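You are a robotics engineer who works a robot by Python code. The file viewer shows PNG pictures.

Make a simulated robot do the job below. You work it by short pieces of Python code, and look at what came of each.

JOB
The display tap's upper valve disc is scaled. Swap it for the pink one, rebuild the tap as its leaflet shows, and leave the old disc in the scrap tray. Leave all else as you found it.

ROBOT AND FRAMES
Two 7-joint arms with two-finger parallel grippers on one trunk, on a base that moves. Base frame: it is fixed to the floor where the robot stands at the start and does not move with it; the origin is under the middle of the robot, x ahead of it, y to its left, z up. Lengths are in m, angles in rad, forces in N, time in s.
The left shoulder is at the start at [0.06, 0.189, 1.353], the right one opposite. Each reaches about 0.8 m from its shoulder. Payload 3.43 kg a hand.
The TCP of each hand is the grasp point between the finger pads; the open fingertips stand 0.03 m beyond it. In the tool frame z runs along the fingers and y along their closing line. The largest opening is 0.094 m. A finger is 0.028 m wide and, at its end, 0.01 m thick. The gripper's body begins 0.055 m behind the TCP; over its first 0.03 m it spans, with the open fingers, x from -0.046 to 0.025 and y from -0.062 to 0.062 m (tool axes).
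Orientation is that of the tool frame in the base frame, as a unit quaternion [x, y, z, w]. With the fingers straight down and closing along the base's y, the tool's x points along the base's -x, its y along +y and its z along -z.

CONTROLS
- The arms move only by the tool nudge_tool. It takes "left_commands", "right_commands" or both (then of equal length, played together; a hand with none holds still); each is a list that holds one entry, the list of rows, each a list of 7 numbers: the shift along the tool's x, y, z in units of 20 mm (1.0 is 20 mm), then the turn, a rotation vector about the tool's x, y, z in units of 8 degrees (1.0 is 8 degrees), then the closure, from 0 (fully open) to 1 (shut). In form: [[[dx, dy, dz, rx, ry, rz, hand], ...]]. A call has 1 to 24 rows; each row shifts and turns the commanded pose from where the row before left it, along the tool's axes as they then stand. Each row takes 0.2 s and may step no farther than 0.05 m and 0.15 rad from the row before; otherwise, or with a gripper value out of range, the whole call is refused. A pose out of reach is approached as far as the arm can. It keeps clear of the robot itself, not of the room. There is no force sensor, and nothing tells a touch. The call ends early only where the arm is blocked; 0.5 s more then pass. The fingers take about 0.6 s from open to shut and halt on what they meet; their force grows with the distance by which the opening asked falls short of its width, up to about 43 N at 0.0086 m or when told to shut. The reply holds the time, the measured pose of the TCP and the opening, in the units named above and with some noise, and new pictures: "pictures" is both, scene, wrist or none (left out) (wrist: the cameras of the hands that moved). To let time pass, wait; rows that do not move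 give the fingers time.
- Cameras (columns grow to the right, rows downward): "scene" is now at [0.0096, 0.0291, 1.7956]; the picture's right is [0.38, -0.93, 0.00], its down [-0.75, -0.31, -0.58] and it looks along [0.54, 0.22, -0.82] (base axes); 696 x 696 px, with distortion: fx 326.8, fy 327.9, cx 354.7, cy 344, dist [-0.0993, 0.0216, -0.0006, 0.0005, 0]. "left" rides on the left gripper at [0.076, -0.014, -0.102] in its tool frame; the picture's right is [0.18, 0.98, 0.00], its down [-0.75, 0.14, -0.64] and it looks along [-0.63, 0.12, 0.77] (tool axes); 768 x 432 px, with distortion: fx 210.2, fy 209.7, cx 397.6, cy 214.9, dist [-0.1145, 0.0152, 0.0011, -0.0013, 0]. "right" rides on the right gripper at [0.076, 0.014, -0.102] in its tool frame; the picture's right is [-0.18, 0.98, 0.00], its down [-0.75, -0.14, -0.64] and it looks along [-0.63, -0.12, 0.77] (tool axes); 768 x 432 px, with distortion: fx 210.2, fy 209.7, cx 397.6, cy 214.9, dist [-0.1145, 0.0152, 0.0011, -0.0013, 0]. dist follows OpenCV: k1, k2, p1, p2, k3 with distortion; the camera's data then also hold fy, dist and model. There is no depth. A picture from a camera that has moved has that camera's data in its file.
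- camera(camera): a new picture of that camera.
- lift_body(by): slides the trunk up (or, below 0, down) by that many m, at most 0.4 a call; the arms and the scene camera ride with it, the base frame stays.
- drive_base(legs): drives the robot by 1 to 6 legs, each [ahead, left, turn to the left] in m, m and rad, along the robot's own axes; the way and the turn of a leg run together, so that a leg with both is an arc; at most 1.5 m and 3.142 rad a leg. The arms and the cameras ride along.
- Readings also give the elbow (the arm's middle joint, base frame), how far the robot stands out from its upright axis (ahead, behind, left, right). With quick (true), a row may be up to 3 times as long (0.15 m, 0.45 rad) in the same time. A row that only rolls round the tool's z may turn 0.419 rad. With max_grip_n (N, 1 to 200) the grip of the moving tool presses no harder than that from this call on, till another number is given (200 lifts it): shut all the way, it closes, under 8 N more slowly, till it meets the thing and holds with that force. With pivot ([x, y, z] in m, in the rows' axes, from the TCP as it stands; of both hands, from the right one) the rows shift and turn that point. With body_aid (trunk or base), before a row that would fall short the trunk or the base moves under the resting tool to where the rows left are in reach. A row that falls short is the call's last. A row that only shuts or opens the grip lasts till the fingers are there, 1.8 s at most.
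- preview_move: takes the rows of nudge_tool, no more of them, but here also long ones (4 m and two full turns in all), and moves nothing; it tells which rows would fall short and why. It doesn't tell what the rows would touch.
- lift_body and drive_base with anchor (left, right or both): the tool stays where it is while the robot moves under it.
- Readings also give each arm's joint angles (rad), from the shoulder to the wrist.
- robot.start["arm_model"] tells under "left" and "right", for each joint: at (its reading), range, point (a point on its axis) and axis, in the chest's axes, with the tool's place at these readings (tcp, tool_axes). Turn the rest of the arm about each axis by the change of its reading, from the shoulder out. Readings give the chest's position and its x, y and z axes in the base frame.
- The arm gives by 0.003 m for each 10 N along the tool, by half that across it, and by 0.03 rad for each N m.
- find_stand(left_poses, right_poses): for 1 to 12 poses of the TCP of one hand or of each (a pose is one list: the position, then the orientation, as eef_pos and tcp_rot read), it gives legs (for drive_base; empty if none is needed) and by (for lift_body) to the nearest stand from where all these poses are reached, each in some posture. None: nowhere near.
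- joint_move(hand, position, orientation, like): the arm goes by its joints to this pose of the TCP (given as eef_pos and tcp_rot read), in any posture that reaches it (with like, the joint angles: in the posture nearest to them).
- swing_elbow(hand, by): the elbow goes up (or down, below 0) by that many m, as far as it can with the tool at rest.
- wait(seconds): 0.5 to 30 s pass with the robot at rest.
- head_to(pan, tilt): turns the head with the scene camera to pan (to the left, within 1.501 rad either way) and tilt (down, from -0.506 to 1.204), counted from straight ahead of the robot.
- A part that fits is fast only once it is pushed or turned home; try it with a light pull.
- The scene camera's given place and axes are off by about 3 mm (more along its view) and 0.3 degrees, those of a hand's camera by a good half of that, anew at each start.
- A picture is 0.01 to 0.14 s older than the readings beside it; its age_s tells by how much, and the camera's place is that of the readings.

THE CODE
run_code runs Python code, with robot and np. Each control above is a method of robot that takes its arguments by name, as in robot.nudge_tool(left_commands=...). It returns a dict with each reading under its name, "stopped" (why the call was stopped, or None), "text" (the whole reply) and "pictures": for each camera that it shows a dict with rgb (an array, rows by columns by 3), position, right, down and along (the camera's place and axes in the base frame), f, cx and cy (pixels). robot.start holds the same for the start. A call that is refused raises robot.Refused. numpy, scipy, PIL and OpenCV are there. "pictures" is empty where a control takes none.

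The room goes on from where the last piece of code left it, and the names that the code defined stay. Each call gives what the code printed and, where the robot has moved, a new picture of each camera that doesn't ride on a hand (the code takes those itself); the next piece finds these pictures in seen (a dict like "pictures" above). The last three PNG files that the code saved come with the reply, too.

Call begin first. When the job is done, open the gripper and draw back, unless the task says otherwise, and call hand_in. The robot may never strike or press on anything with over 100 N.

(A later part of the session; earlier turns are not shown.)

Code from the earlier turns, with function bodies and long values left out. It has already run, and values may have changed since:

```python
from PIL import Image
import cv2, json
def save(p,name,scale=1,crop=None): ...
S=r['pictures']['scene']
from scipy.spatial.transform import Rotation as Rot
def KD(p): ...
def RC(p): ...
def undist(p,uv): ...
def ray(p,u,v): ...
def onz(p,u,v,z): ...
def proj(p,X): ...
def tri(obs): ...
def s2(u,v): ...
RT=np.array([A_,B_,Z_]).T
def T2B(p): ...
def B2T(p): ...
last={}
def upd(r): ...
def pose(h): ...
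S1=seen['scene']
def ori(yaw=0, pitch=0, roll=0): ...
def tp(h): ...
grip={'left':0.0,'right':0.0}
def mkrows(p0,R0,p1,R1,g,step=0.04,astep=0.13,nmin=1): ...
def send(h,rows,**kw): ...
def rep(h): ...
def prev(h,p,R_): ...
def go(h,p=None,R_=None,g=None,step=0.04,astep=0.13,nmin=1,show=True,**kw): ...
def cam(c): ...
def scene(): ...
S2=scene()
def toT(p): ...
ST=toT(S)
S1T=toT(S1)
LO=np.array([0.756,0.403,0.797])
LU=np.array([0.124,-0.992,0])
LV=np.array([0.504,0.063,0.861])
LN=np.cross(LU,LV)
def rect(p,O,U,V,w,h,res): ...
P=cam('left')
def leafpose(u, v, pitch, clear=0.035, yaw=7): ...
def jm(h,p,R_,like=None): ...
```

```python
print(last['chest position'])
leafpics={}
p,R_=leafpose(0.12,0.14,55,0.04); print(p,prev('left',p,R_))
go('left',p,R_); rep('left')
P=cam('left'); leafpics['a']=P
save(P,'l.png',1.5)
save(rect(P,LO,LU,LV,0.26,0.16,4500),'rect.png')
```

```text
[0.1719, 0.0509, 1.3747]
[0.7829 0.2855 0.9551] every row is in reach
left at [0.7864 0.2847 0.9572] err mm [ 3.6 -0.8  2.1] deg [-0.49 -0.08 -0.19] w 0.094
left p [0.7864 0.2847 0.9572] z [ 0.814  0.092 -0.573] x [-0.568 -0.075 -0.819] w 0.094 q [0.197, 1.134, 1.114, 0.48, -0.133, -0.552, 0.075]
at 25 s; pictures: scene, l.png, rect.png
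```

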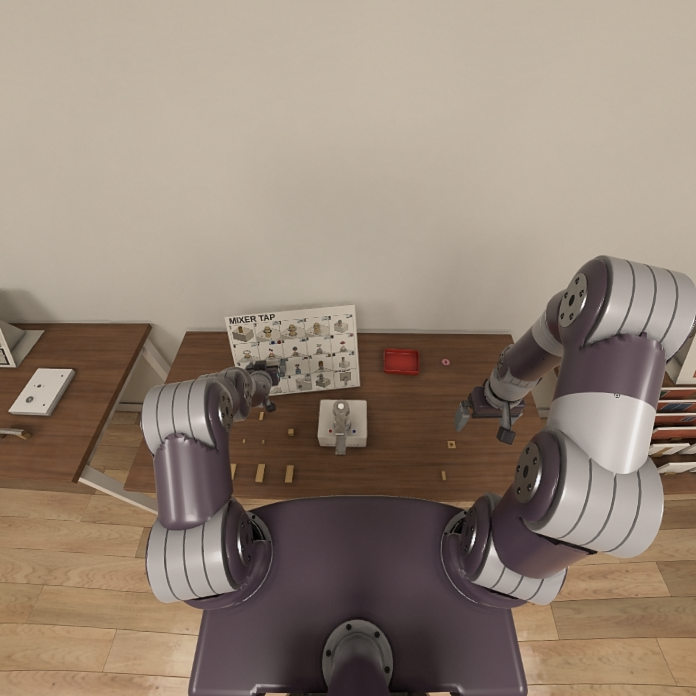

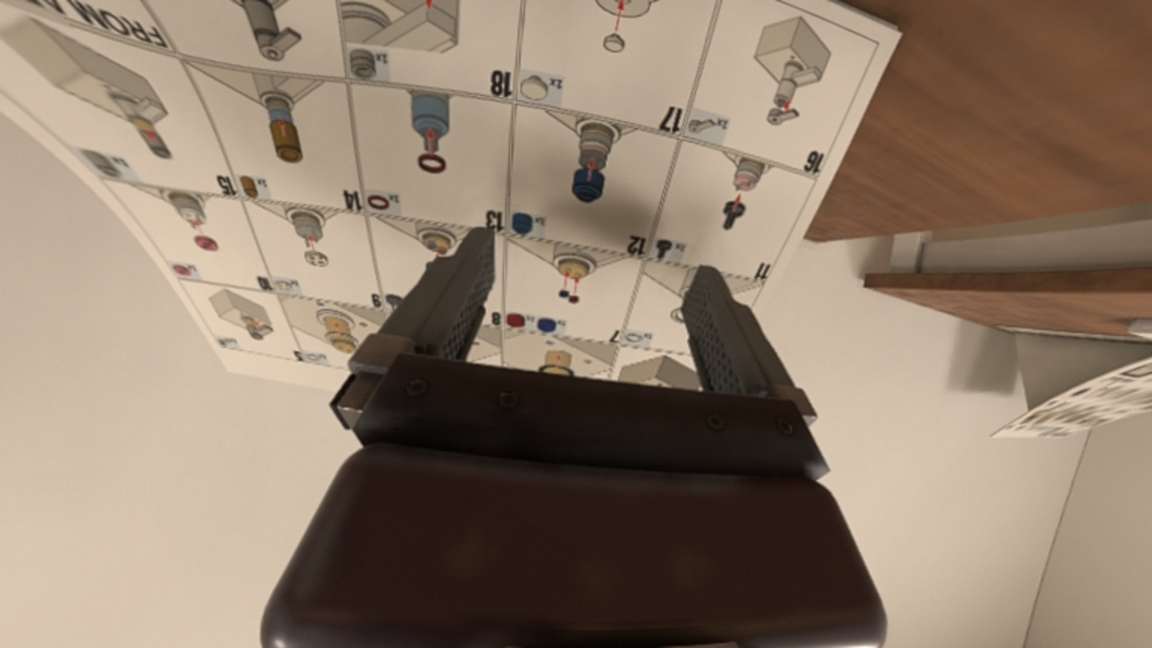

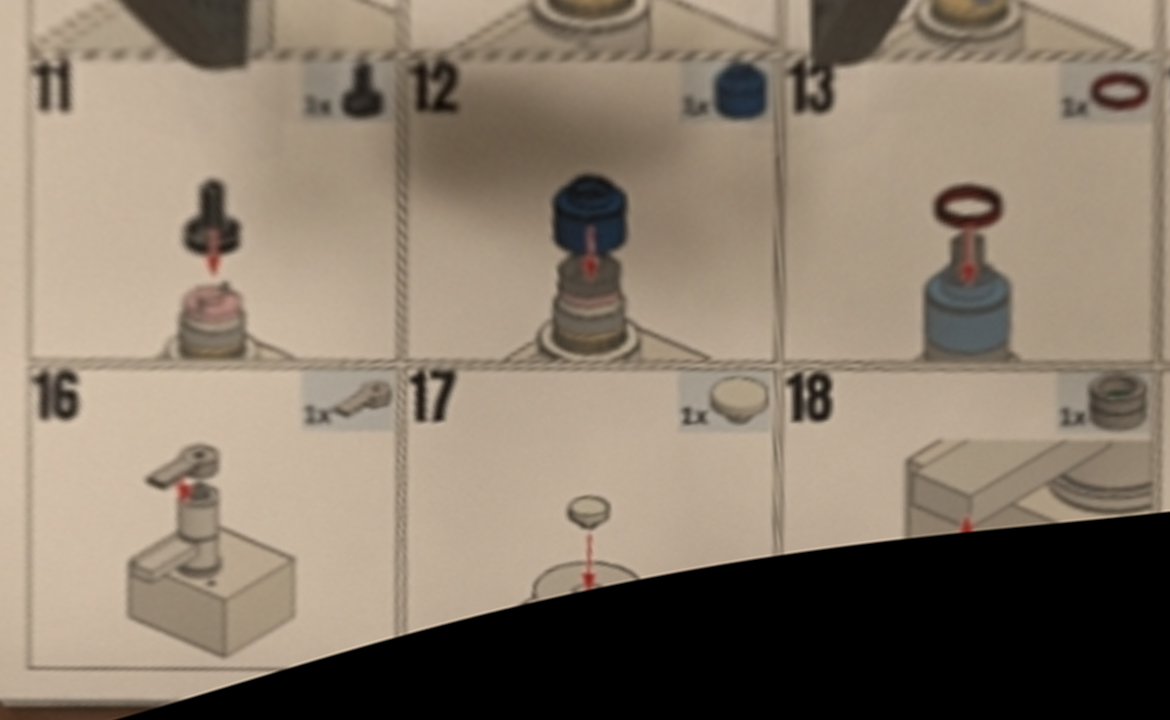

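```python
p,R_=leafpose(0.24,0.12,45,0.045,yaw=-5); print(p,prev('left',p,R_))
go('left',p,R_); rep('left')
P=cam('left'); leafpics['b']=P
save(rect(P,LO+0.16*LU,LU,LV,0.27,0.15,4500),'rect.png')
p,R_=leafpose(0.33,0.24,45,0.04,yaw=0); print(p,prev('left',p,R_))
go('left',leafpose(0.24,0.24,45,0.045,yaw=0)[0],R_)
go('left',p,R_); rep('left')
P=cam('left'); leafpics['c']=P
save(rect(P,LO+0.16*LU+0.07*LV,LU,LV,0.27,0.15,4500),'rect2.png')
```

```text
[0.7867 0.1695 0.9444] every row is in reach
left at [0.785  0.1716 0.944 ] err mm [-1.6  2.1 -0.4] deg [ 0.46 -0.12  0.14] w 0.094
left p [0.785  0.1716 0.944 ] z [ 0.706 -0.054 -0.706] x [-0.703  0.066 -0.708] w 0.094 q [-0.019, 1.087, 1.07, 0.545, -0.126, -0.351, 0.065]
[0.8625 0.0865 1.0452] every row is in reach
left at [0.8463 0.174  1.0472] err mm [-0.8 -1.3 -0.5] deg [ 0.09  0.09 -0.28] w 0.094
left at [0.8618 0.0864 1.0459] err mm [-0.7 -0.1  0.7] deg [-0.46 -0.13  0.38] w 0.094
left p [0.8618 0.0864 1.0459] z [ 0.709 -0.001 -0.706] x [-0.705 -0.01  -0.709] w 0.094 q [-0.211, 1.11, 0.475, 0.932, 0.764, -0.215, -0.593]
at 30 s; pictures: scene, rect.png, rect2.png
```

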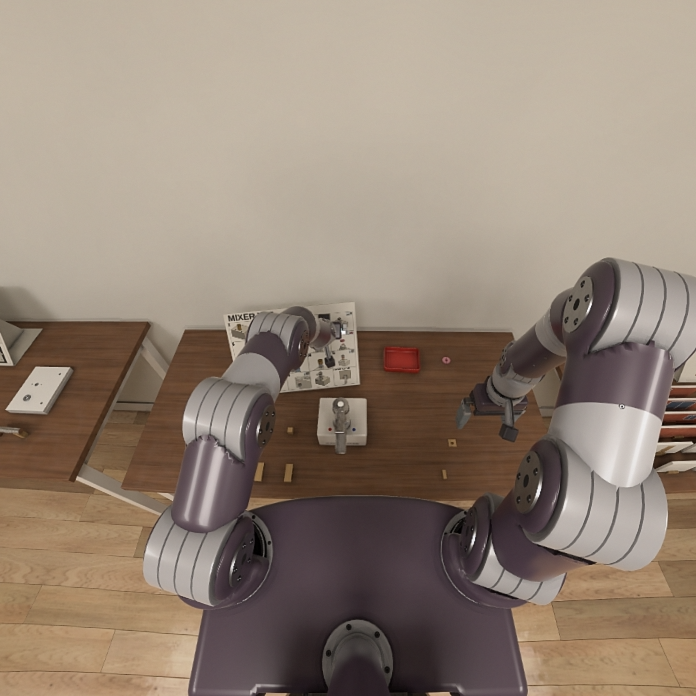

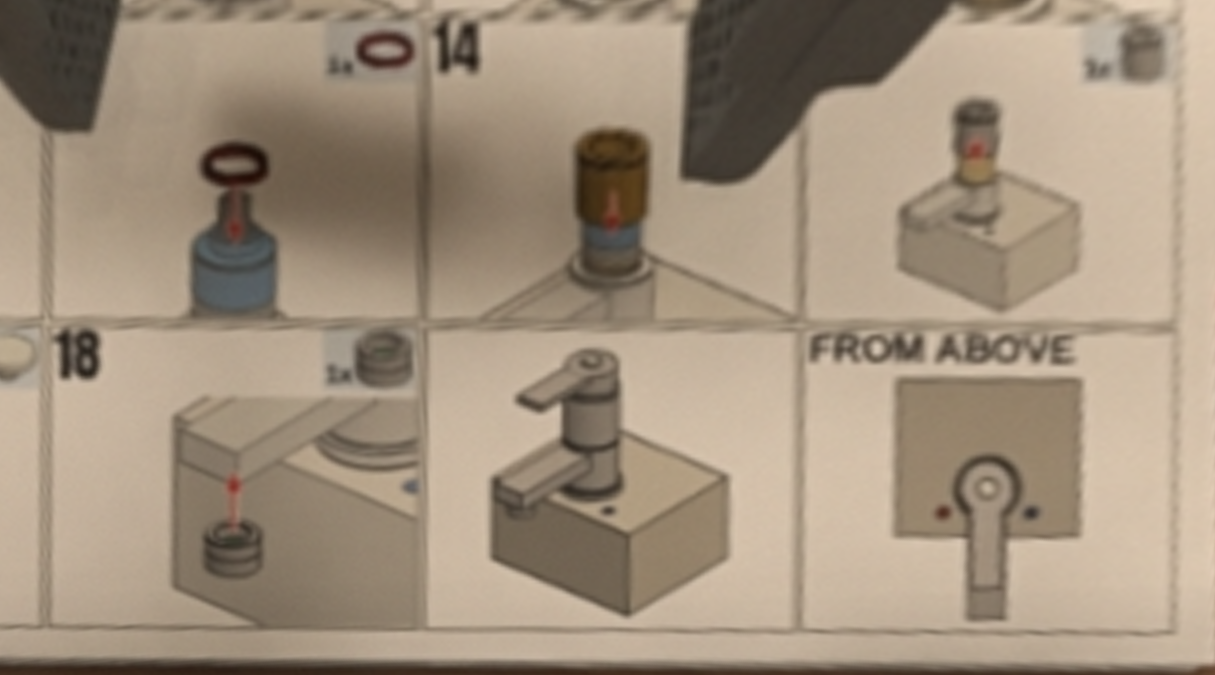

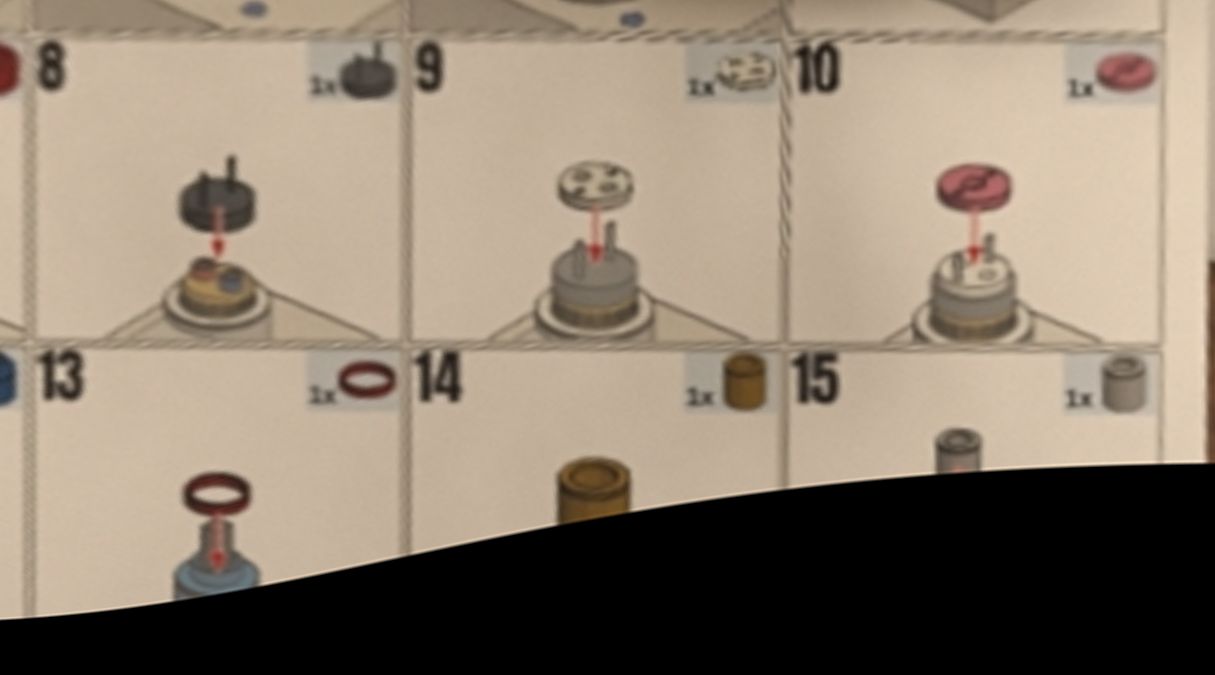

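```python
def stack(pics,O,U,V,w,h,res,sharp=1.0,sig=2.5):
    ims=[rect(p,O,U,V,w,h,res).astype(np.float32) for p in pics]
    ref=cv2.cvtColor(ims[0],cv2.COLOR_RGB2GRAY); out=[ims[0]]
    for im in ims[1:]:
        W=np.eye(2,3,dtype=np.float32)
        try:
            _,W=cv2.findTransformECC(ref,cv2.cvtColor(im,cv2.COLOR_RGB2GRAY),W,cv2.MOTION_AFFINE,(3,100,1e-6),None,9)
            out.append(cv2.warpAffine(im,W,(im.shape[1],im.shape[0]),flags=cv2.INTER_CUBIC|cv2.WARP_INVERSE_MAP,borderMode=cv2.BORDER_REPLICATE))
        except Exception as e: print('ecc fail')
    m=np.mean(out,0); m=m+sharp*(m-cv2.GaussianBlur(m,(0,0),sig))
    return np.clip(m*1.25,0,255).astype(np.uint8)
pics=[]
for i in range(8):
    p,R_=leafpose(0.335+0.003*(i%4),0.235+0.002*(i//4)+0.0007*i,55,0.022,yaw=5)
    go('left',p,R_,show=(i==0)); pics.append(cam('left'))
leafpics['d']=pics
save(stack(pics,LO+0.265*LU+0.142*LV,LU,LV,0.135,0.07,9000,2.0,6),'rect.png')
```

```text
left at [0.8727 0.0818 1.0268] err mm [ 0.   0.8 -0.9] deg [0.03 0.19 0.09] w 0.094
at 35 s; pictures: scene, rect.png
```

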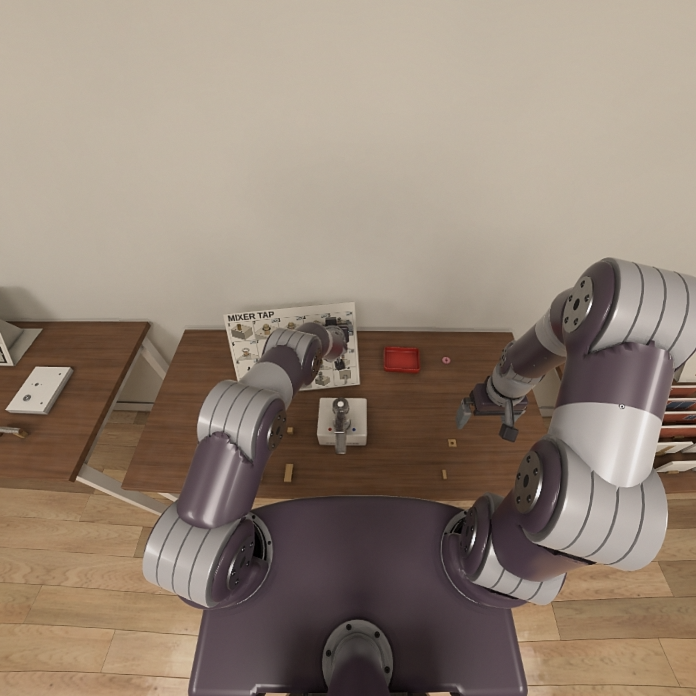

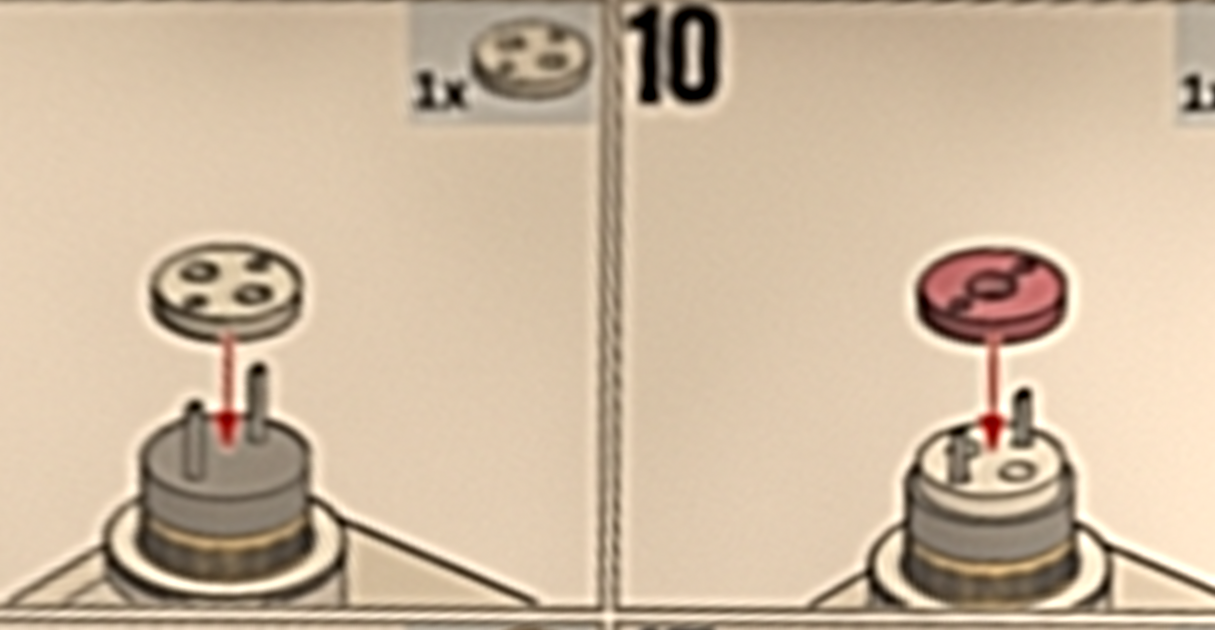

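```python
def scan(u,v,pitch=55,yaw=7,n=6,clear=0.024):
    pics=[]
    for i in range(n):
        p,R_=leafpose(u+0.003*(i%3),v+0.0012*i,pitch,clear,yaw=yaw)
        go('left',p,R_,show=(i==0)); pics.append(cam('left'))
    return pics
go('left',*leafpose(0.33,0.23,55,0.045,yaw=5))
go('left',*leafpose(0.22,0.23,55,0.045,yaw=5))
go('left',*leafpose(0.26,0.17,55,0.045,yaw=3))
pics=scan(0.27,0.165,yaw=3); leafpics['e']=pics
save(stack(pics,LO+0.18*LU+0.072*LV,LU,LV,0.245,0.072,6000,2.0,4),'rect2.png')
go('left',*leafpose(0.2,0.17,55,0.04))
go('left',*leafpose(0.08,0.17,55,0.04))
pics=scan(0.08,0.165); leafpics['f']=pics
save(stack(pics,LO+0.01*LU+0.072*LV,LU,LV,0.165,0.072,8000,2.0,5),'rect.png')
go('left',*leafpose(0.08,0.11,45,0.04))
pics=scan(0.08,0.10,pitch=45); leafpics['g']=pics
save(stack(pics,LO+0.01*LU+0.005*LV,LU,LV,0.165,0.072,8000,2.0,5),'rect3.png')
go('left',*leafpose(0.10,0.14,45,0.08))
```

```text
left at [0.8511 0.0829 1.0361] err mm [ 1.2 -0.3  1. ] deg [-0.19  0.53 -0.44] w 0.094
left at [0.8342 0.1918 1.0353] err mm [-2.1 -0.5  0.2] deg [ 0.29 -0.24  0.25] w 0.094
left at [0.8127 0.1501 0.9851] err mm [1.8 0.4 1.7] deg [ 0.32 -0.2   0.17] w 0.094
left at [0.8277 0.1422 0.9666] err mm [ 0.1  0.4 -1.9] deg [-0.02  0.31 -0.31] w 0.094
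left at [0.8075 0.2073 0.9794] err mm [-0.4 -0.8 -1.5] deg [-0.05  0.3   0.01] w 0.094
left at [0.793  0.3258 0.9816] err mm [-0.1 -1.3  0.7] deg [ 0.02 -0.12  0.07] w 0.094
left at [0.804  0.3296 0.9682] err mm [-0.2  1.2 -0.3] deg [ 0.02 -0.12  0.07] w 0.094
left at [0.7638 0.3238 0.9329] err mm [-2.4  0.1 -0.3] deg [ 0.15 -0.33  0.07] w 0.094
left at [0.776  0.3248 0.9177] err mm [ 1.2 -0.   1.2] deg [0.22 0.44 0.06] w 0.094
left at [0.7491 0.3022 0.9777] err mm [-0.5  0.7 -1.7] deg [ 0.07 -0.06  0.03] w 0.094
at 53 s; pictures: scene, rect2.png, rect.png, rect3.png
```

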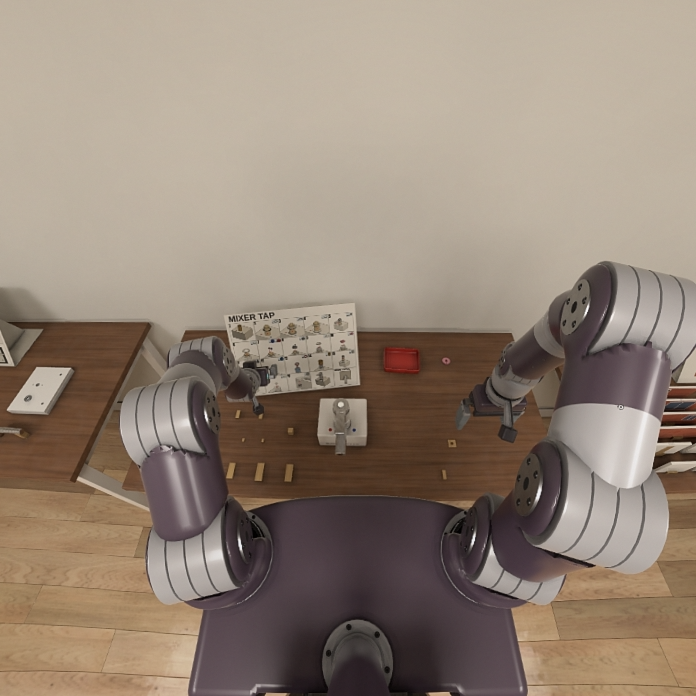

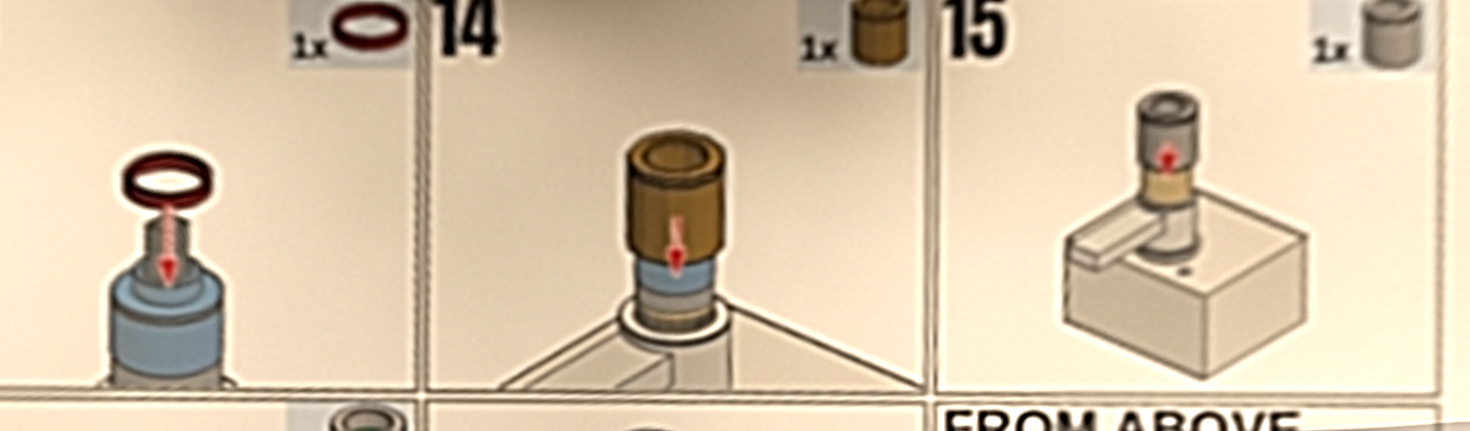

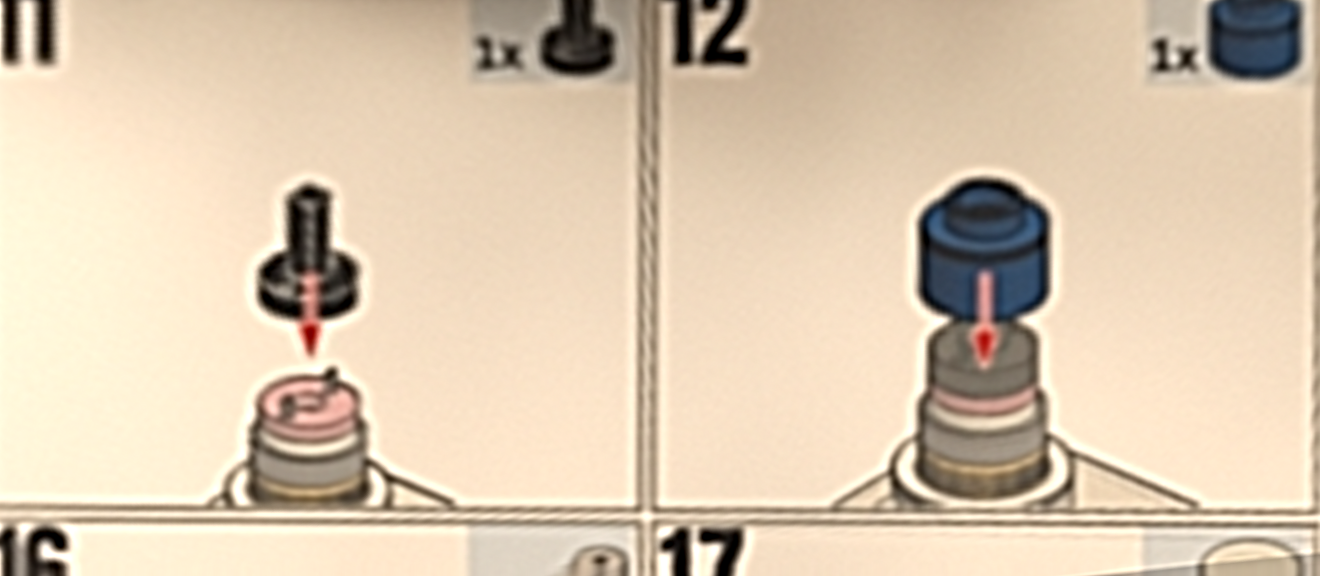

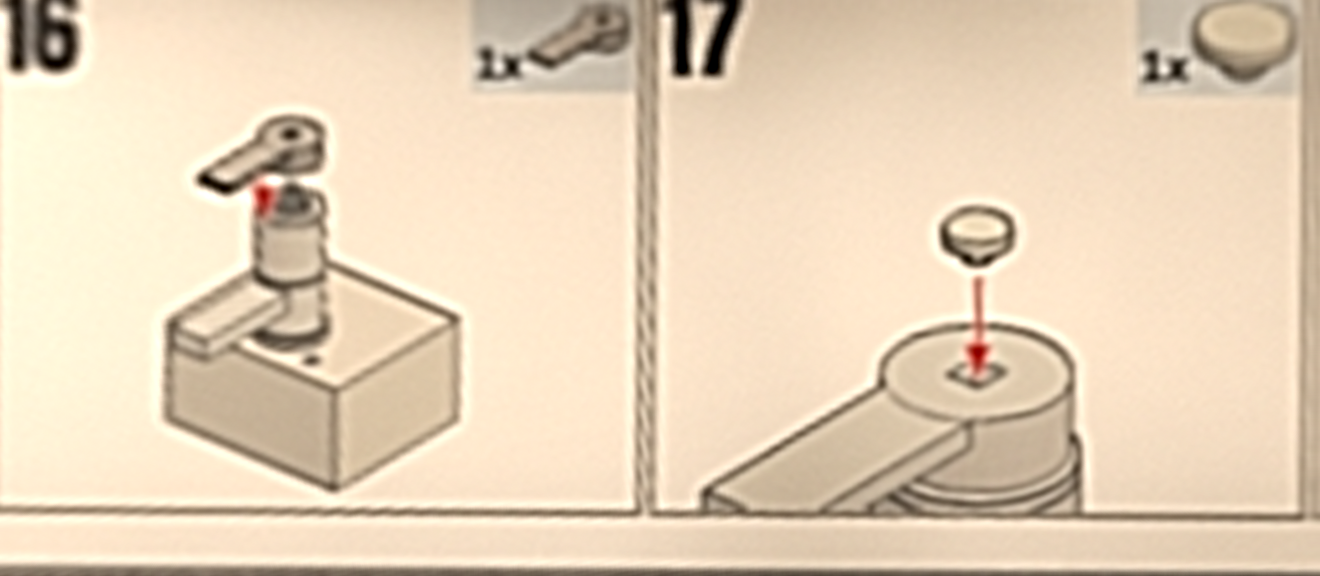

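```python
go('left',[0.68,0.28,1.08],ori(7,45))
jm('left',[0.60,0.26,1.08],ori(-60,0),like=[0.2,0.6,0.5,1.7,0,0.35,-1.2])
go('left',[0.617,0.13,1.06],ori(-90,0))
P=cam('left'); save(P,'l.png',1.5); rep('left')
```

```text
left at [0.6805 0.2783 1.0794] err mm [ 0.5 -1.7 -0.6] deg [ 0.06 -0.02 -0.24] w 0.094
left p [0.5994 0.2594 1.0801] z [ 0.003 -0.002 -1.   ] x [-0.501  0.866 -0.004] w 0.094 q [0.195, 0.52, 0.682, 1.585, 0.009, 0.351, -1.251]
left at [0.6161 0.1326 1.0586] err mm [-0.9  2.6 -1.4] deg [ 0.18  0.14 -0.1 ] w 0.094
left p [0.6161 0.1326 1.0586] z [-0.002  0.003 -1.   ] x [0.002 1.    0.003] w 0.094 q [-0.154, 0.593, 0.67, 1.504, -0.009, 0.377, -1.414]
at 59 s; pictures: scene, l.png
```

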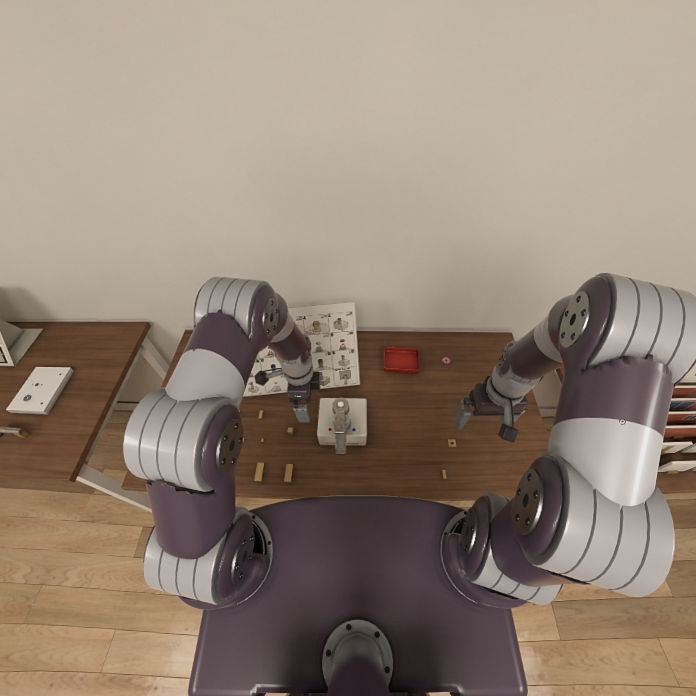

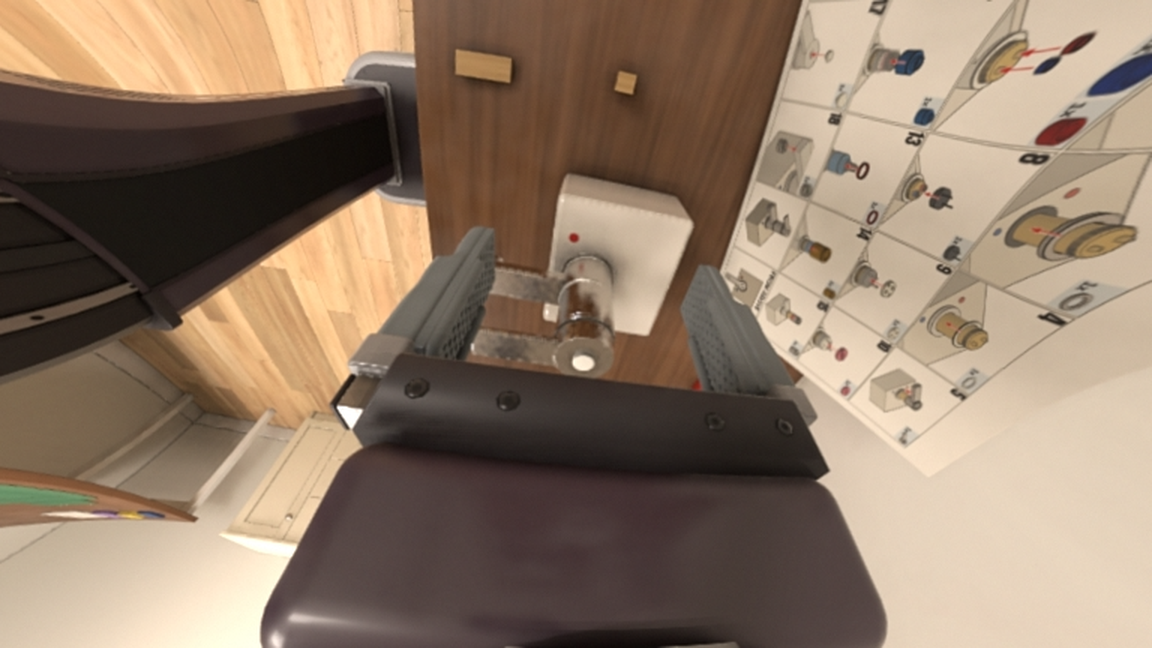

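```python
h='left'
def z0(n=1): return [[0,0,0,0,0,0,grip[h]]]*n
for i in range(5):
    send(h,z0()); print(tp(h)[0],last[h+'_tcp_rot'],last['chest position'],last['time_s'])
for i in range(4):
    upd(robot.wait(seconds=0.5)); print('w',tp(h)[0],last[h+'_tcp_rot'],last['chest position'],last['time_s'])
for i in range(6):
    send(h,[[0.025,0,0,0,0,0,0]]); print('x+.5mm',tp(h)[0],last[h+'_tcp_rot'])
for i in range(6):
    send(h,[[-0.025,0,0,0,0,0,0]]); print('x-.5mm',tp(h)[0],last[h+'_tcp_rot'])
print(last['text'])
```

```text
[0.6163 0.1327 1.0587] [0.598, 0.801, 0.0, -0.002] [0.1736, 0.0519, 1.358] 58.9
[0.6164 0.1326 1.0588] [0.598, 0.801, 0.0, -0.002] [0.1736, 0.0518, 1.358] 59.2
[0.6164 0.1327 1.0588] [0.598, 0.801, 0.0, -0.002] [0.1737, 0.0518, 1.358] 59.5
[0.6164 0.1327 1.0588] [0.598, 0.801, 0.0, -0.002] [0.1736, 0.0518, 1.358] 59.8
[0.6164 0.1327 1.0588] [0.598, 0.801, 0.0, -0.002] [0.1736, 0.0518, 1.358] 60.1
w [0.6164 0.1327 1.0588] [0.598, 0.801, 0.0, -0.002] [0.1736, 0.0518, 1.358] 60.6
w [0.6164 0.1327 1.0588] [0.598, 0.801, 0.0, -0.002] [0.1736, 0.0518, 1.358] 61.1
w [0.6164 0.1327 1.0588] [0.598, 0.801, 0.0, -0.002] [0.1736, 0.0518, 1.358] 61.6
w [0.6164 0.1327 1.0588] [0.598, 0.801, 0.0, -0.002] [0.1736, 0.0518, 1.358] 62.1
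x+.5mm [0.6164 0.1327 1.0588] [0.598, 0.801, 0.0, -0.002]
x+.5mm [0.6164 0.1327 1.0588] [0.598, 0.801, 0.0, -0.002]
x+.5mm [0.6174 0.132  1.0591] [0.598, 0.801, 0.0, -0.002]
x+.5mm [0.617  0.1329 1.0604] [0.599, 0.801, 0.0, -0.002]
x+.5mm [0.617  0.1329 1.0604] [0.598, 0.801, 0.0, -0.002]
x+.5mm [0.617  0.1329 1.0605] [0.598, 0.801, 0.0, -0.002]
x-.5mm [0.617  0.1329 1.0604] [0.598, 0.801, 0.0, -0.002]
x-.5mm [0.6167 0.1334 1.0588] [0.598, 0.801, 0.001, -0.002]
x-.5mm [0.6178 0.1307 1.0596] [0.598, 0.801, 0.0, -0.002]
x-.5mm [0.618  0.1302 1.0596] [0.598, 0.801, 0.0, -0.002]
x-.5mm [0.6181 0.1301 1.0597] [0.598, 0.801, 0.001, -0.002]
x-.5mm [0.6181 0.1297 1.0598] [0.598, 0.801, 0.0, -0.002]
time_s: 67.2
left_eef_pos: [0.5552, 0.301, 1.0598]
left_tcp_rot: [0.598, 0.801, 0.0, -0.002]
left_gripper_width: 0.094
left_joint angles: [-0.157, 0.595, 0.668, 1.501, -0.009, 0.379, -1.408]
left_elbow: [0.4234, 0.2833, 1.5057]
right_eef_pos: [0.5671, -0.1252, 1.1594]
right_tcp_rot: [-0.145, 0.989, 0.0, -0.001]
right_gripper_width: 0.0939
right_joint angles: [0.335, 0.017, 0.803, 1.911, -0.003, 0.412, -0.333]
right_elbow: [0.4271, -0.1192, 1.602]
left joints allow a turn about the tool's z of: [1.571, -4.363]
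trunk travel left (down, up): [-0.93, 0.06]
robot x, y, heading: [0.1674, 0.0531, 0.29]
stands out: [0.502, 0.256, 0.266, 0.345]
chest position: [0.1736, 0.0518, 1.358]
chest axes: [[0.9579, 0.2871, -0.0015], [-0.2871, 0.9579, 0.0004], [0.0016, 0.0, 1.0]]
head pan, tilt: [-0.002, 0.901]
at 67 s; pictures: scene
```

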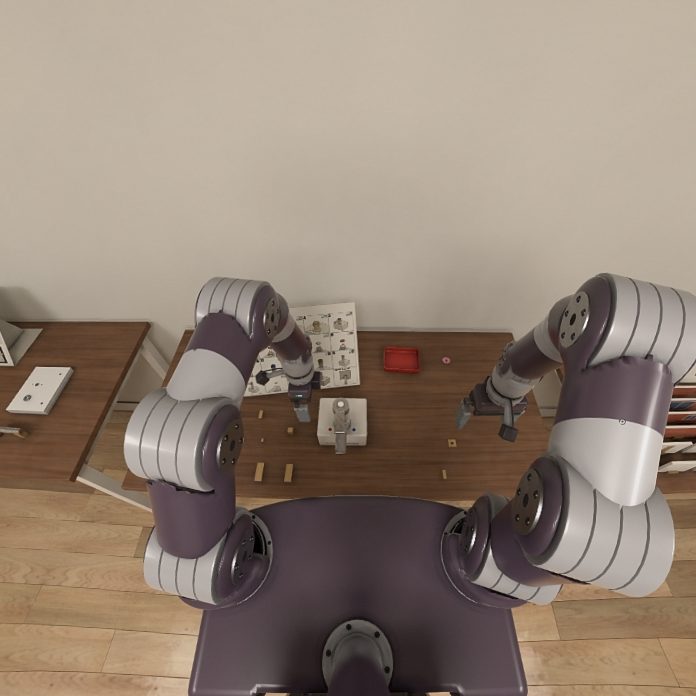

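```python
def shot(h):
    r=robot.camera(camera=h); p=toT(r['pictures'][h])
    p['tp'],p['tR']=tp(h); p['hand']=h; p['w']=last[h+'_gripper_width']
    return p
def still(h): upd(robot.wait(seconds=0.5))
calL=[]
AX=np.array([0.617,0.039])
for yaw,dz,off in [(-90,0.06,0),(-135,0.06,0.01),(-165,0.10,-0.02),(-110,0.12,0.03),(-45,0.06,0),(0,0.055,0.0),(0,0.11,-0.03),(45,0.06,0.01),(90,0.06,0),(135,0.07,0.0),(90,0.12,-0.03)]:
    R_=ori(yaw); p=np.array([*AX,1.01+dz])+off*R_[:,0]
    go('left',p,R_,astep=0.145); still('left'); calL.append(shot('left'))
def montage(ims,cols,name,scale=1):
    ims=[np.array(Image.fromarray(i).resize((int(i.shape[1]*scale),int(i.shape[0]*scale)),Image.LANCZOS)) if scale!=1 else i for i in ims]
    H=max(i.shape[0] for i in ims);W=max(i.shape[1] for i in ims)
    rows=(len(ims)+cols-1)//cols; M=np.zeros((rows*H,cols*W,3),np.uint8)
    for k,i in enumerate(ims): M[k//cols*H:k//cols*H+i.shape[0],k%cols*W:k%cols*W+i.shape[1]]=i
    Image.fromarray(M).save(name)
montage([p['rgb'][20:260,270:510] for p in calL],4,'m.png',1.5)
```

```text
left at [0.6158 0.041  1.0708] err mm [-1.2  2.   0.8] deg [ 0.28  0.21 -0.1 ] w 0.094
left at [0.625  0.0436 1.0674] err mm [ 0.9 -2.5 -2.6] deg [-0.5  -0.36 -0.02] w 0.094
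left at [0.5972 0.0337 1.1123] err mm [-0.5 -0.1  2.3] deg [ 0.23 -0.12 -0.4 ] w 0.094
left at [0.6277 0.0689 1.1288] err mm [ 0.4  1.7 -1.2] deg [-0.1   0.46  0.63] w 0.094
left at [0.615  0.038  1.0692] err mm [-2.  -1.  -0.8] deg [ 0.43  0.28 -0.33] w 0.094
left at [0.619  0.0405 1.0663] err mm [2.  1.5 1.3] deg [-0.02 -0.11  0.29] w 0.094
left at [0.648  0.0385 1.1198] err mm [ 1.  -0.5 -0.2] deg [0.   0.   0.07] w 0.094
left at [0.6089 0.0314 1.0701] err mm [-1.  -0.5  0.1] deg [0.05 0.25 0.39] w 0.094
left at [0.618  0.0389 1.0695] err mm [ 1.  -0.1 -0.5] deg [-0.23  0.12  0.38] w 0.094
left at [0.6164 0.0371 1.0814] err mm [-0.6 -1.9  1.4] deg [ 0.2  -0.12  0.26] w 0.094
left at [0.6161 0.071  1.1313] err mm [-0.9  2.   1.3] deg [-0.07  0.09 -0.52] w 0.094
at 90 s; pictures: scene, m.png
```

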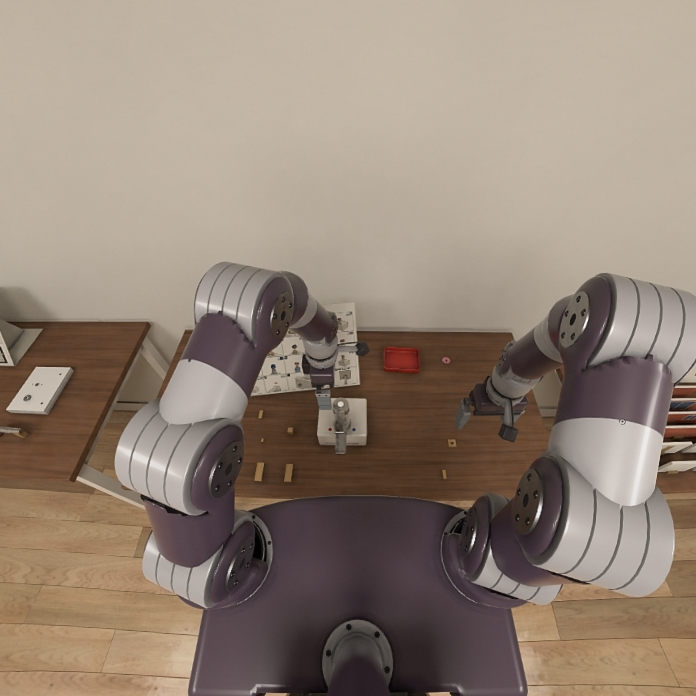

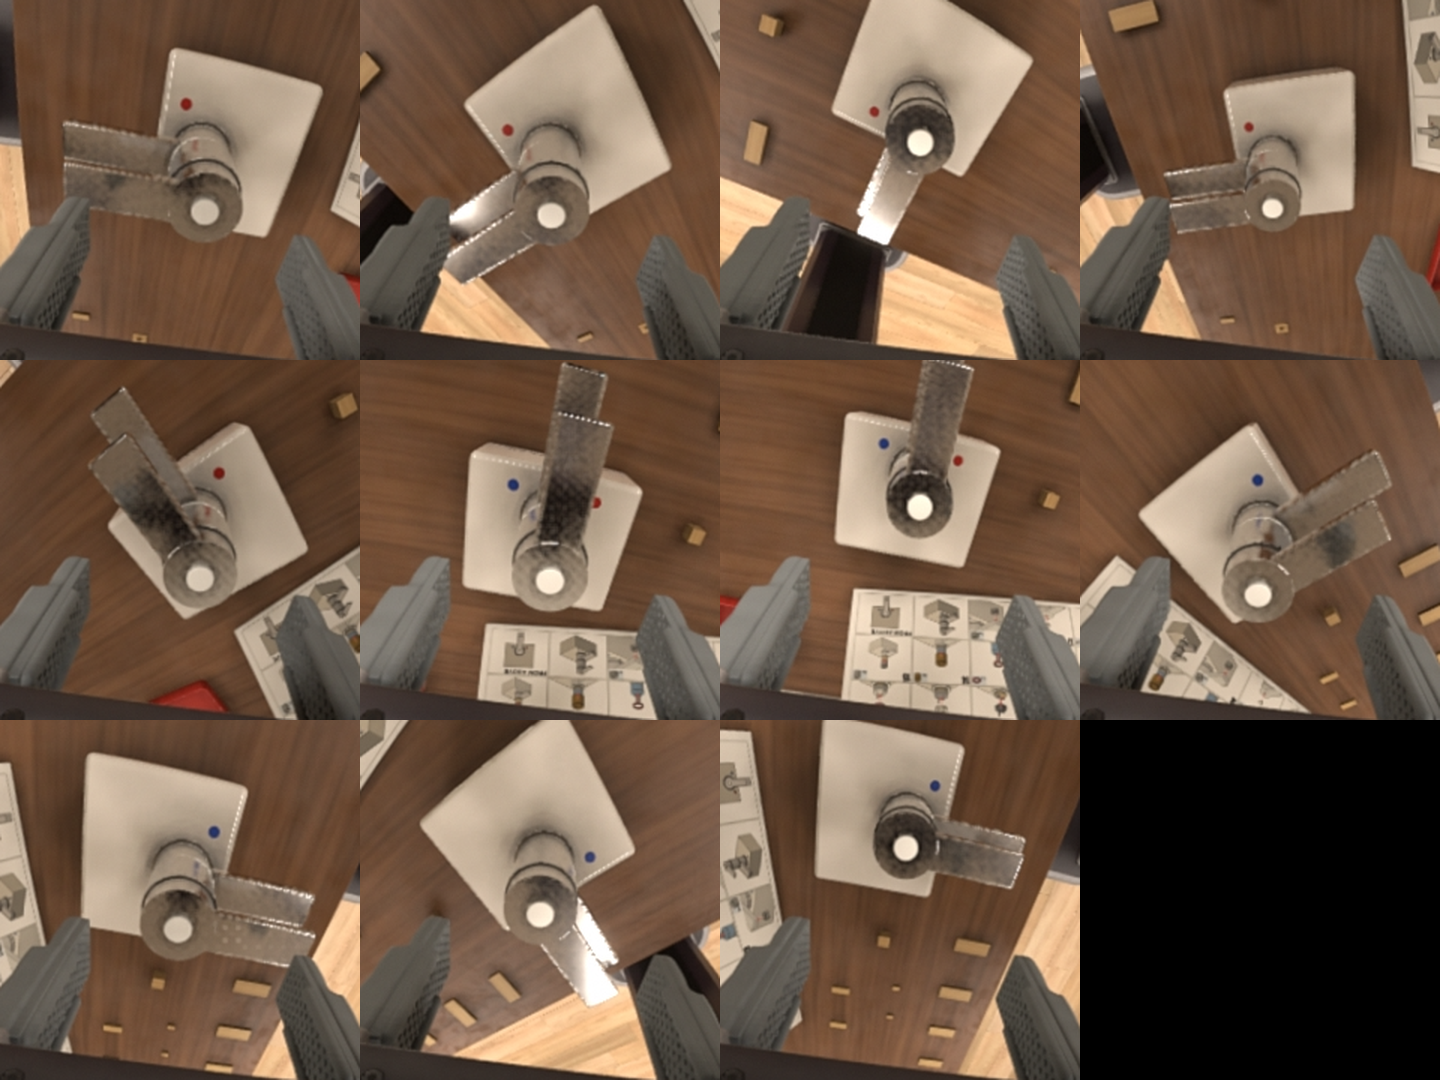

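```python
from scipy.optimize import least_squares
def blob(p,X,kind,rad=14):
    uv=proj(p,X)
    if not(15<uv[0]<753 and 15<uv[1]<417): return None
    u0,v0=np.round(uv).astype(int); rad=min(rad,u0,v0)
    im=p['rgb'][v0-rad:v0+rad+1,u0-rad:u0+rad+1].astype(np.float32)
    if kind=='white': s=im.min(2)
    elif kind=='red': s=-(im[...,1]+im[...,2])/2+0.3*im[...,0]
    elif kind=='blue': s=-(im[...,0]+im[...,1])/2+0.3*im[...,2]
    k=6; s=cv2.resize(s,None,fx=k,fy=k,interpolation=cv2.INTER_CUBIC)
    c=s.shape[0]//2; cen=s[c-3*k:c+3*k,c-3*k:c+3*k]; hi=np.percentile(cen,90); lo=np.median(s)
    m=(s>(hi+lo)/2).astype(np.uint8); n,lab,st,ce=cv2.connectedComponentsWithStats(m)
    if n<2: return None
    j=1+np.argmin(np.linalg.norm(ce[1:]-c,axis=1))
    if st[j,0]==0 or st[j,1]==0 or st[j,0]+st[j,2]>=m.shape[1] or st[j,1]+st[j,3]>=m.shape[0]: return None
    if np.linalg.norm(ce[j]-c)>4*k: return None
    return np.array([u0-rad,v0-rad])+(ce[j]+.5)/k-.5, st[j,4]/k/k
pts0={'cap':np.array([0.6167,0.0384,1.012]),'red':B2T([0.557,0.2452,0.8776]),'blue':np.array([0.604,0.003,0.8776])}
print(pts0)
obs=[]
for i,p in enumerate(calL):
    for n,kind,rad in [('cap','white',17),('red','red',8),('blue','blue',8)]:
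        if n=='red' and i not in (0,1,2,3,4,6): continue
        if n=='blue' and i not in (5,6,7,8,9,10): continue
        b=blob(p,pts0[n],kind,rad)
        if b is not None: obs.append((p,n,b[0])); print(i,n,b[0].round(2),round(b[1]),(b[0]-proj(p,pts0[n])).round(2))
for n in pts0: print(n,tri([(p,*uv) for p,m,uv in obs if m==n]))
```

```text
{'cap': array([0.6167, 0.0384, 1.012 ]), 'red': array([0.6039, 0.0757, 0.8776]), 'blue': array([0.604 , 0.003 , 0.8776])}
0 red [393.67  89.01] 43 [-0.77 -0.84]
1 red [368.15 106.38] 40 [-1.43 -1.02]
2 red [372.51  94.05] 31 [-1.65 -0.62]
3 red [382.17 104.31] 26 [ 0.06 -2.45]
4 red [415.49  95.05] 41 [ 0.69 -0.96]
5 cap [396.23 166.83] 246 [-0.32  3.9 ]
5 blue [371.78 102.74] 41 [ 0.32 -0.75]
6 red [428.19  86.73] 29 [1.1  0.09]
6 blue [378.9   75.33] 34 [ 1.31 -1.02]
7 blue [388.05  99.73] 41 [1.1 0.4]
8 blue [412.26  94.3 ] 44 [-0.29  1.63]
9 blue [422.8  111.02] 38 [-2.21  1.75]
10 blue [412.91  63.55] 36 [0.21 1.12]
cap (array([-0.0484, -0.0793,  2.3515]), [0.0])
red (array([0.6035, 0.0776, 0.8763]), [0.0015, 0.0006, 0.0006, 0.0018, 0.0006, 0.0003])
blue (array([0.6033, 0.0047, 0.8766]), [0.0015, 0.0008, 0.0004, 0.0007, 0.002, 0.0004])
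at 90 s; pictures: none, as the robot has not moved
```

```python
def capblob(p,X,rad=20):
    uv=proj(p,X); u0,v0=np.round(uv).astype(int)
    im=p['rgb'][v0-rad:v0+rad+1,u0-rad:u0+rad+1].astype(np.float32)
    k=6; s=cv2.resize(im.min(2),None,fx=k,fy=k,interpolation=cv2.INTER_CUBIC)
    c=s.shape[0]//2; hi=np.percentile(s[c-5*k:c+5*k,c-5*k:c+5*k],80)
    m=(s>hi*0.86).astype(np.uint8); m=cv2.morphologyEx(m,cv2.MORPH_OPEN,cv2.getStructuringElement(cv2.MORPH_ELLIPSE,(31,31)))
    n,lab,st,ce=cv2.connectedComponentsWithStats(m); j=1+np.argmin(np.linalg.norm(ce[1:]-c,axis=1))
    return np.array([u0-rad,v0-rad])+(ce[j]+.5)/k-.5, st[j,4]/k/k
obs=[o for o in obs if o[1]!='cap']
for i,p in enumerate(calL):
    b=capblob(p,pts0['cap']); obs.append((p,'cap',b[0])); print(i,b[0].round(2),round(b[1]))
print(tri([(p,*uv) for p,m,uv in obs if m=='cap']))
GM={}
m=np.ones((432,768),np.uint8)
cv2.fillPoly(m,[(np.array([(480,220),(502,225),(500,345),(670,360),(675,290),(700,258),(725,265),(830,400),(840,480),(900,648),(250,648),(280,520),(320,400),(345,345),(430,250)])/1.5).astype(np.int32)],0); GM['left']=m
m=np.ones((432,768),np.uint8)
cv2.fillPoly(m,[(np.array([(470,260),(495,262),(515,310),(500,380),(705,350),(683,230),(712,222),(760,260),(835,350),(830,440),(905,620),(895,648),(290,648),(350,470),(365,405)])/1.5).astype(np.int32)],0); GM['right']=m
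def patchobs(pics,X,U,V,size=0.05,res=1200,thr=0.85,srch=0.008,hand='left'):
    U=np.array(U,float);V=np.array(V,float);N=np.cross(U,V)
    cand=[]
    for p in pics:
        cs=np.array([X+a*size*0.6*U+b*size*0.6*V for a in(-1,0,1) for b in(-1,0,1)])
        Xc=(cs-p['position'])@RC(p)
        if (Xc[:,2]<0.02).any(): continue
        uv=proj(p,cs)
        if (uv<2).any() or (uv[:,0]>765).any() or (uv[:,1]>429).any(): continue
        if not GM[hand][uv[:,1].astype(int),uv[:,0].astype(int)].all(): continue
        q=min(np.linalg.norm(uv[1]-uv[7]),np.linalg.norm(uv[3]-uv[5])); cand.append((q,p))
    if len(cand)<3: return []
    cand.sort(key=lambda c:-c[0]); ref=cand[len(cand)//3][1]
    def g(p,s):
        a=cv2.cvtColor(rect(p,X-s/2*U-s/2*V,U,V,s+1e-9,s+1e-9,res),cv2.COLOR_RGB2GRAY).astype(np.float32)
        return cv2.GaussianBlur(a,(0,0),1.5)-cv2.GaussianBlur(a,(0,0),8)
    ns=int(round(srch*res)); big=size+2*ns/res
    T=g(ref,big)[ns:-ns,ns:-ns]; out=[]
    for q,p in cand:
        c=cv2.matchTemplate(g(p,big),T,cv2.TM_CCOEFF_NORMED); j,i=np.unravel_index(c.argmax(),c.shape)
        if c.max()<thr or i in(0,c.shape[1]-1) or j in(0,c.shape[0]-1): continue
        di=.5*(c[j,i-1]-c[j,i+1])/(c[j,i-1]-2*c[j,i]+c[j,i+1]); dj=.5*(c[j-1,i]-c[j+1,i])/(c[j-1,i]-2*c[j,i]+c[j+1,i])
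        out.append((p,proj(p,X+(i+di-ns)/res*U-(j+dj-ns)/res*V)))
    return out if len(out)>=3 else []
allL=calL+[leafpics['a'],leafpics['b'],leafpics['c'],leafpics['d'][3],leafpics['e'][3],leafpics['f'][3],leafpics['g'][3]]
obs=[o for o in obs if o[1] in('cap','red','blue')]
for iu in range(5):
    for iv in range(4):
        X=LO+(0.0925+0.0825*iu-0.02)*LU+(0.06+0.0675*iv)*LV
        o=patchobs(allL,X,LU,LV)
        if o: n=f'l{iu}{iv}'; pts0[n]=X; obs+=[(p,n,uv) for p,uv in o]
        print(len(o),end=' ')
def corr(p,x):
    q=dict(p); Rc=RC(p); q['position']=p['position']+Rc@x[:3]; R2=Rc@Rot.from_rotvec(x[3:6]).as_matrix()
    q['right'],q['down'],q['along']=R2.T; return q
def ba(obs,pts0,prior=True):
    names=sorted(set(o[1] for o in obs)); ix={n:i for i,n in enumerate(names)}
    groups={}
    for p,n,uv in obs: groups.setdefault(id(p),(p,[],[])); groups[id(p)][1].append(ix[n]); groups[id(p)][2].append(uv)
    def res(x):
        P_=x[6:].reshape(-1,3)
        r=[(proj(corr(p,x),P_[ii]).reshape(-1,2)-np.array(uv)).ravel() for p,ii,uv in groups.values()]
        return np.concatenate(r+[x[:3]/0.002*0.3,x[3:6]/0.003*0.3])
    x0=np.concatenate([np.zeros(6)]+[pts0[n] for n in names])
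    s=least_squares(res,x0,loss='soft_l1',f_scale=0.4,x_scale=0.001)
    r=res(s.x); print('rms',np.sqrt(np.mean(r**2)),'med',np.median(abs(r)),len(r))
    C=np.linalg.inv(s.jac.T@s.jac)*0.3**2; print('t mm',s.x[:3]*1e3,'rot deg',np.degrees(s.x[3:6]),'sd',np.sqrt(np.diag(C))[:6]*1e3)
    return s.x[:6],{n:s.x[6+3*i:9+3*i] for n,i in ix.items()}
xL,PT=ba(obs,pts0)
for n in('cap','red','blue'): print(n,PT[n],[ (proj(corr(p,xL),PT[n])-uv).round(1).tolist() for p,m,uv in obs if m==n])
```

```text
0 [406.06 160.81] 220
1 [396.99 163.33] 239
2 [402.99 114.94] 195
3 [397.84 158.5 ] 146
4 [402.78 165.39] 217
5 [396.24 166.9 ] 225
6 [402.8  117.61] 187
7 [388.35 176.11] 189
8 [388.29 159.16] 231
9 [389.82 149.38] 232
10 [393.58 104.98] 177
(array([0.6232, 0.0408, 1.0051]), [0.0016, 0.0007, 0.0011, 0.0015, 0.0005, 0.0015, 0.0003, 0.0004, 0.001, 0.0019, 0.0006])
5 6 4 0 4 4 3 3 6 6 3 3 6 4 7 0 7 4 4 0 rms 0.43733675765120644 med 0.2585009734128789 210
t mm [ 0.8563 -1.0925  0.0994] rot deg [-0.3098  0.0144 -0.0706] sd [0.1642 0.4622 0.1408 1.0436 0.4252 0.5038]
cap [0.6231 0.0408 1.0054] [[0.4, -0.9], [-0.5, -0.1], [0.2, -0.6], [-0.9, 1.2], [-0.5, 0.2], [0.7, -0.1], [-0.7, -0.1], [-0.4, 0.2], [0.3, 0.3], [1.2, -0.2], [-0.2, 0.1]]
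red [0.604  0.0771 0.8808] [[0.4, -0.6], [-0.1, -0.0], [-0.0, -0.2], [-0.8, 1.2], [-0.0, 0.2], [-0.3, -0.2]]
blue [0.603  0.0053 0.8794] [[0.8, -0.0], [-0.2, -0.1], [-0.1, 0.4], [0.2, 0.1], [0.8, -0.4], [-0.2, 0.0]]
at 90 s; pictures: none, as the robot has not moved
```

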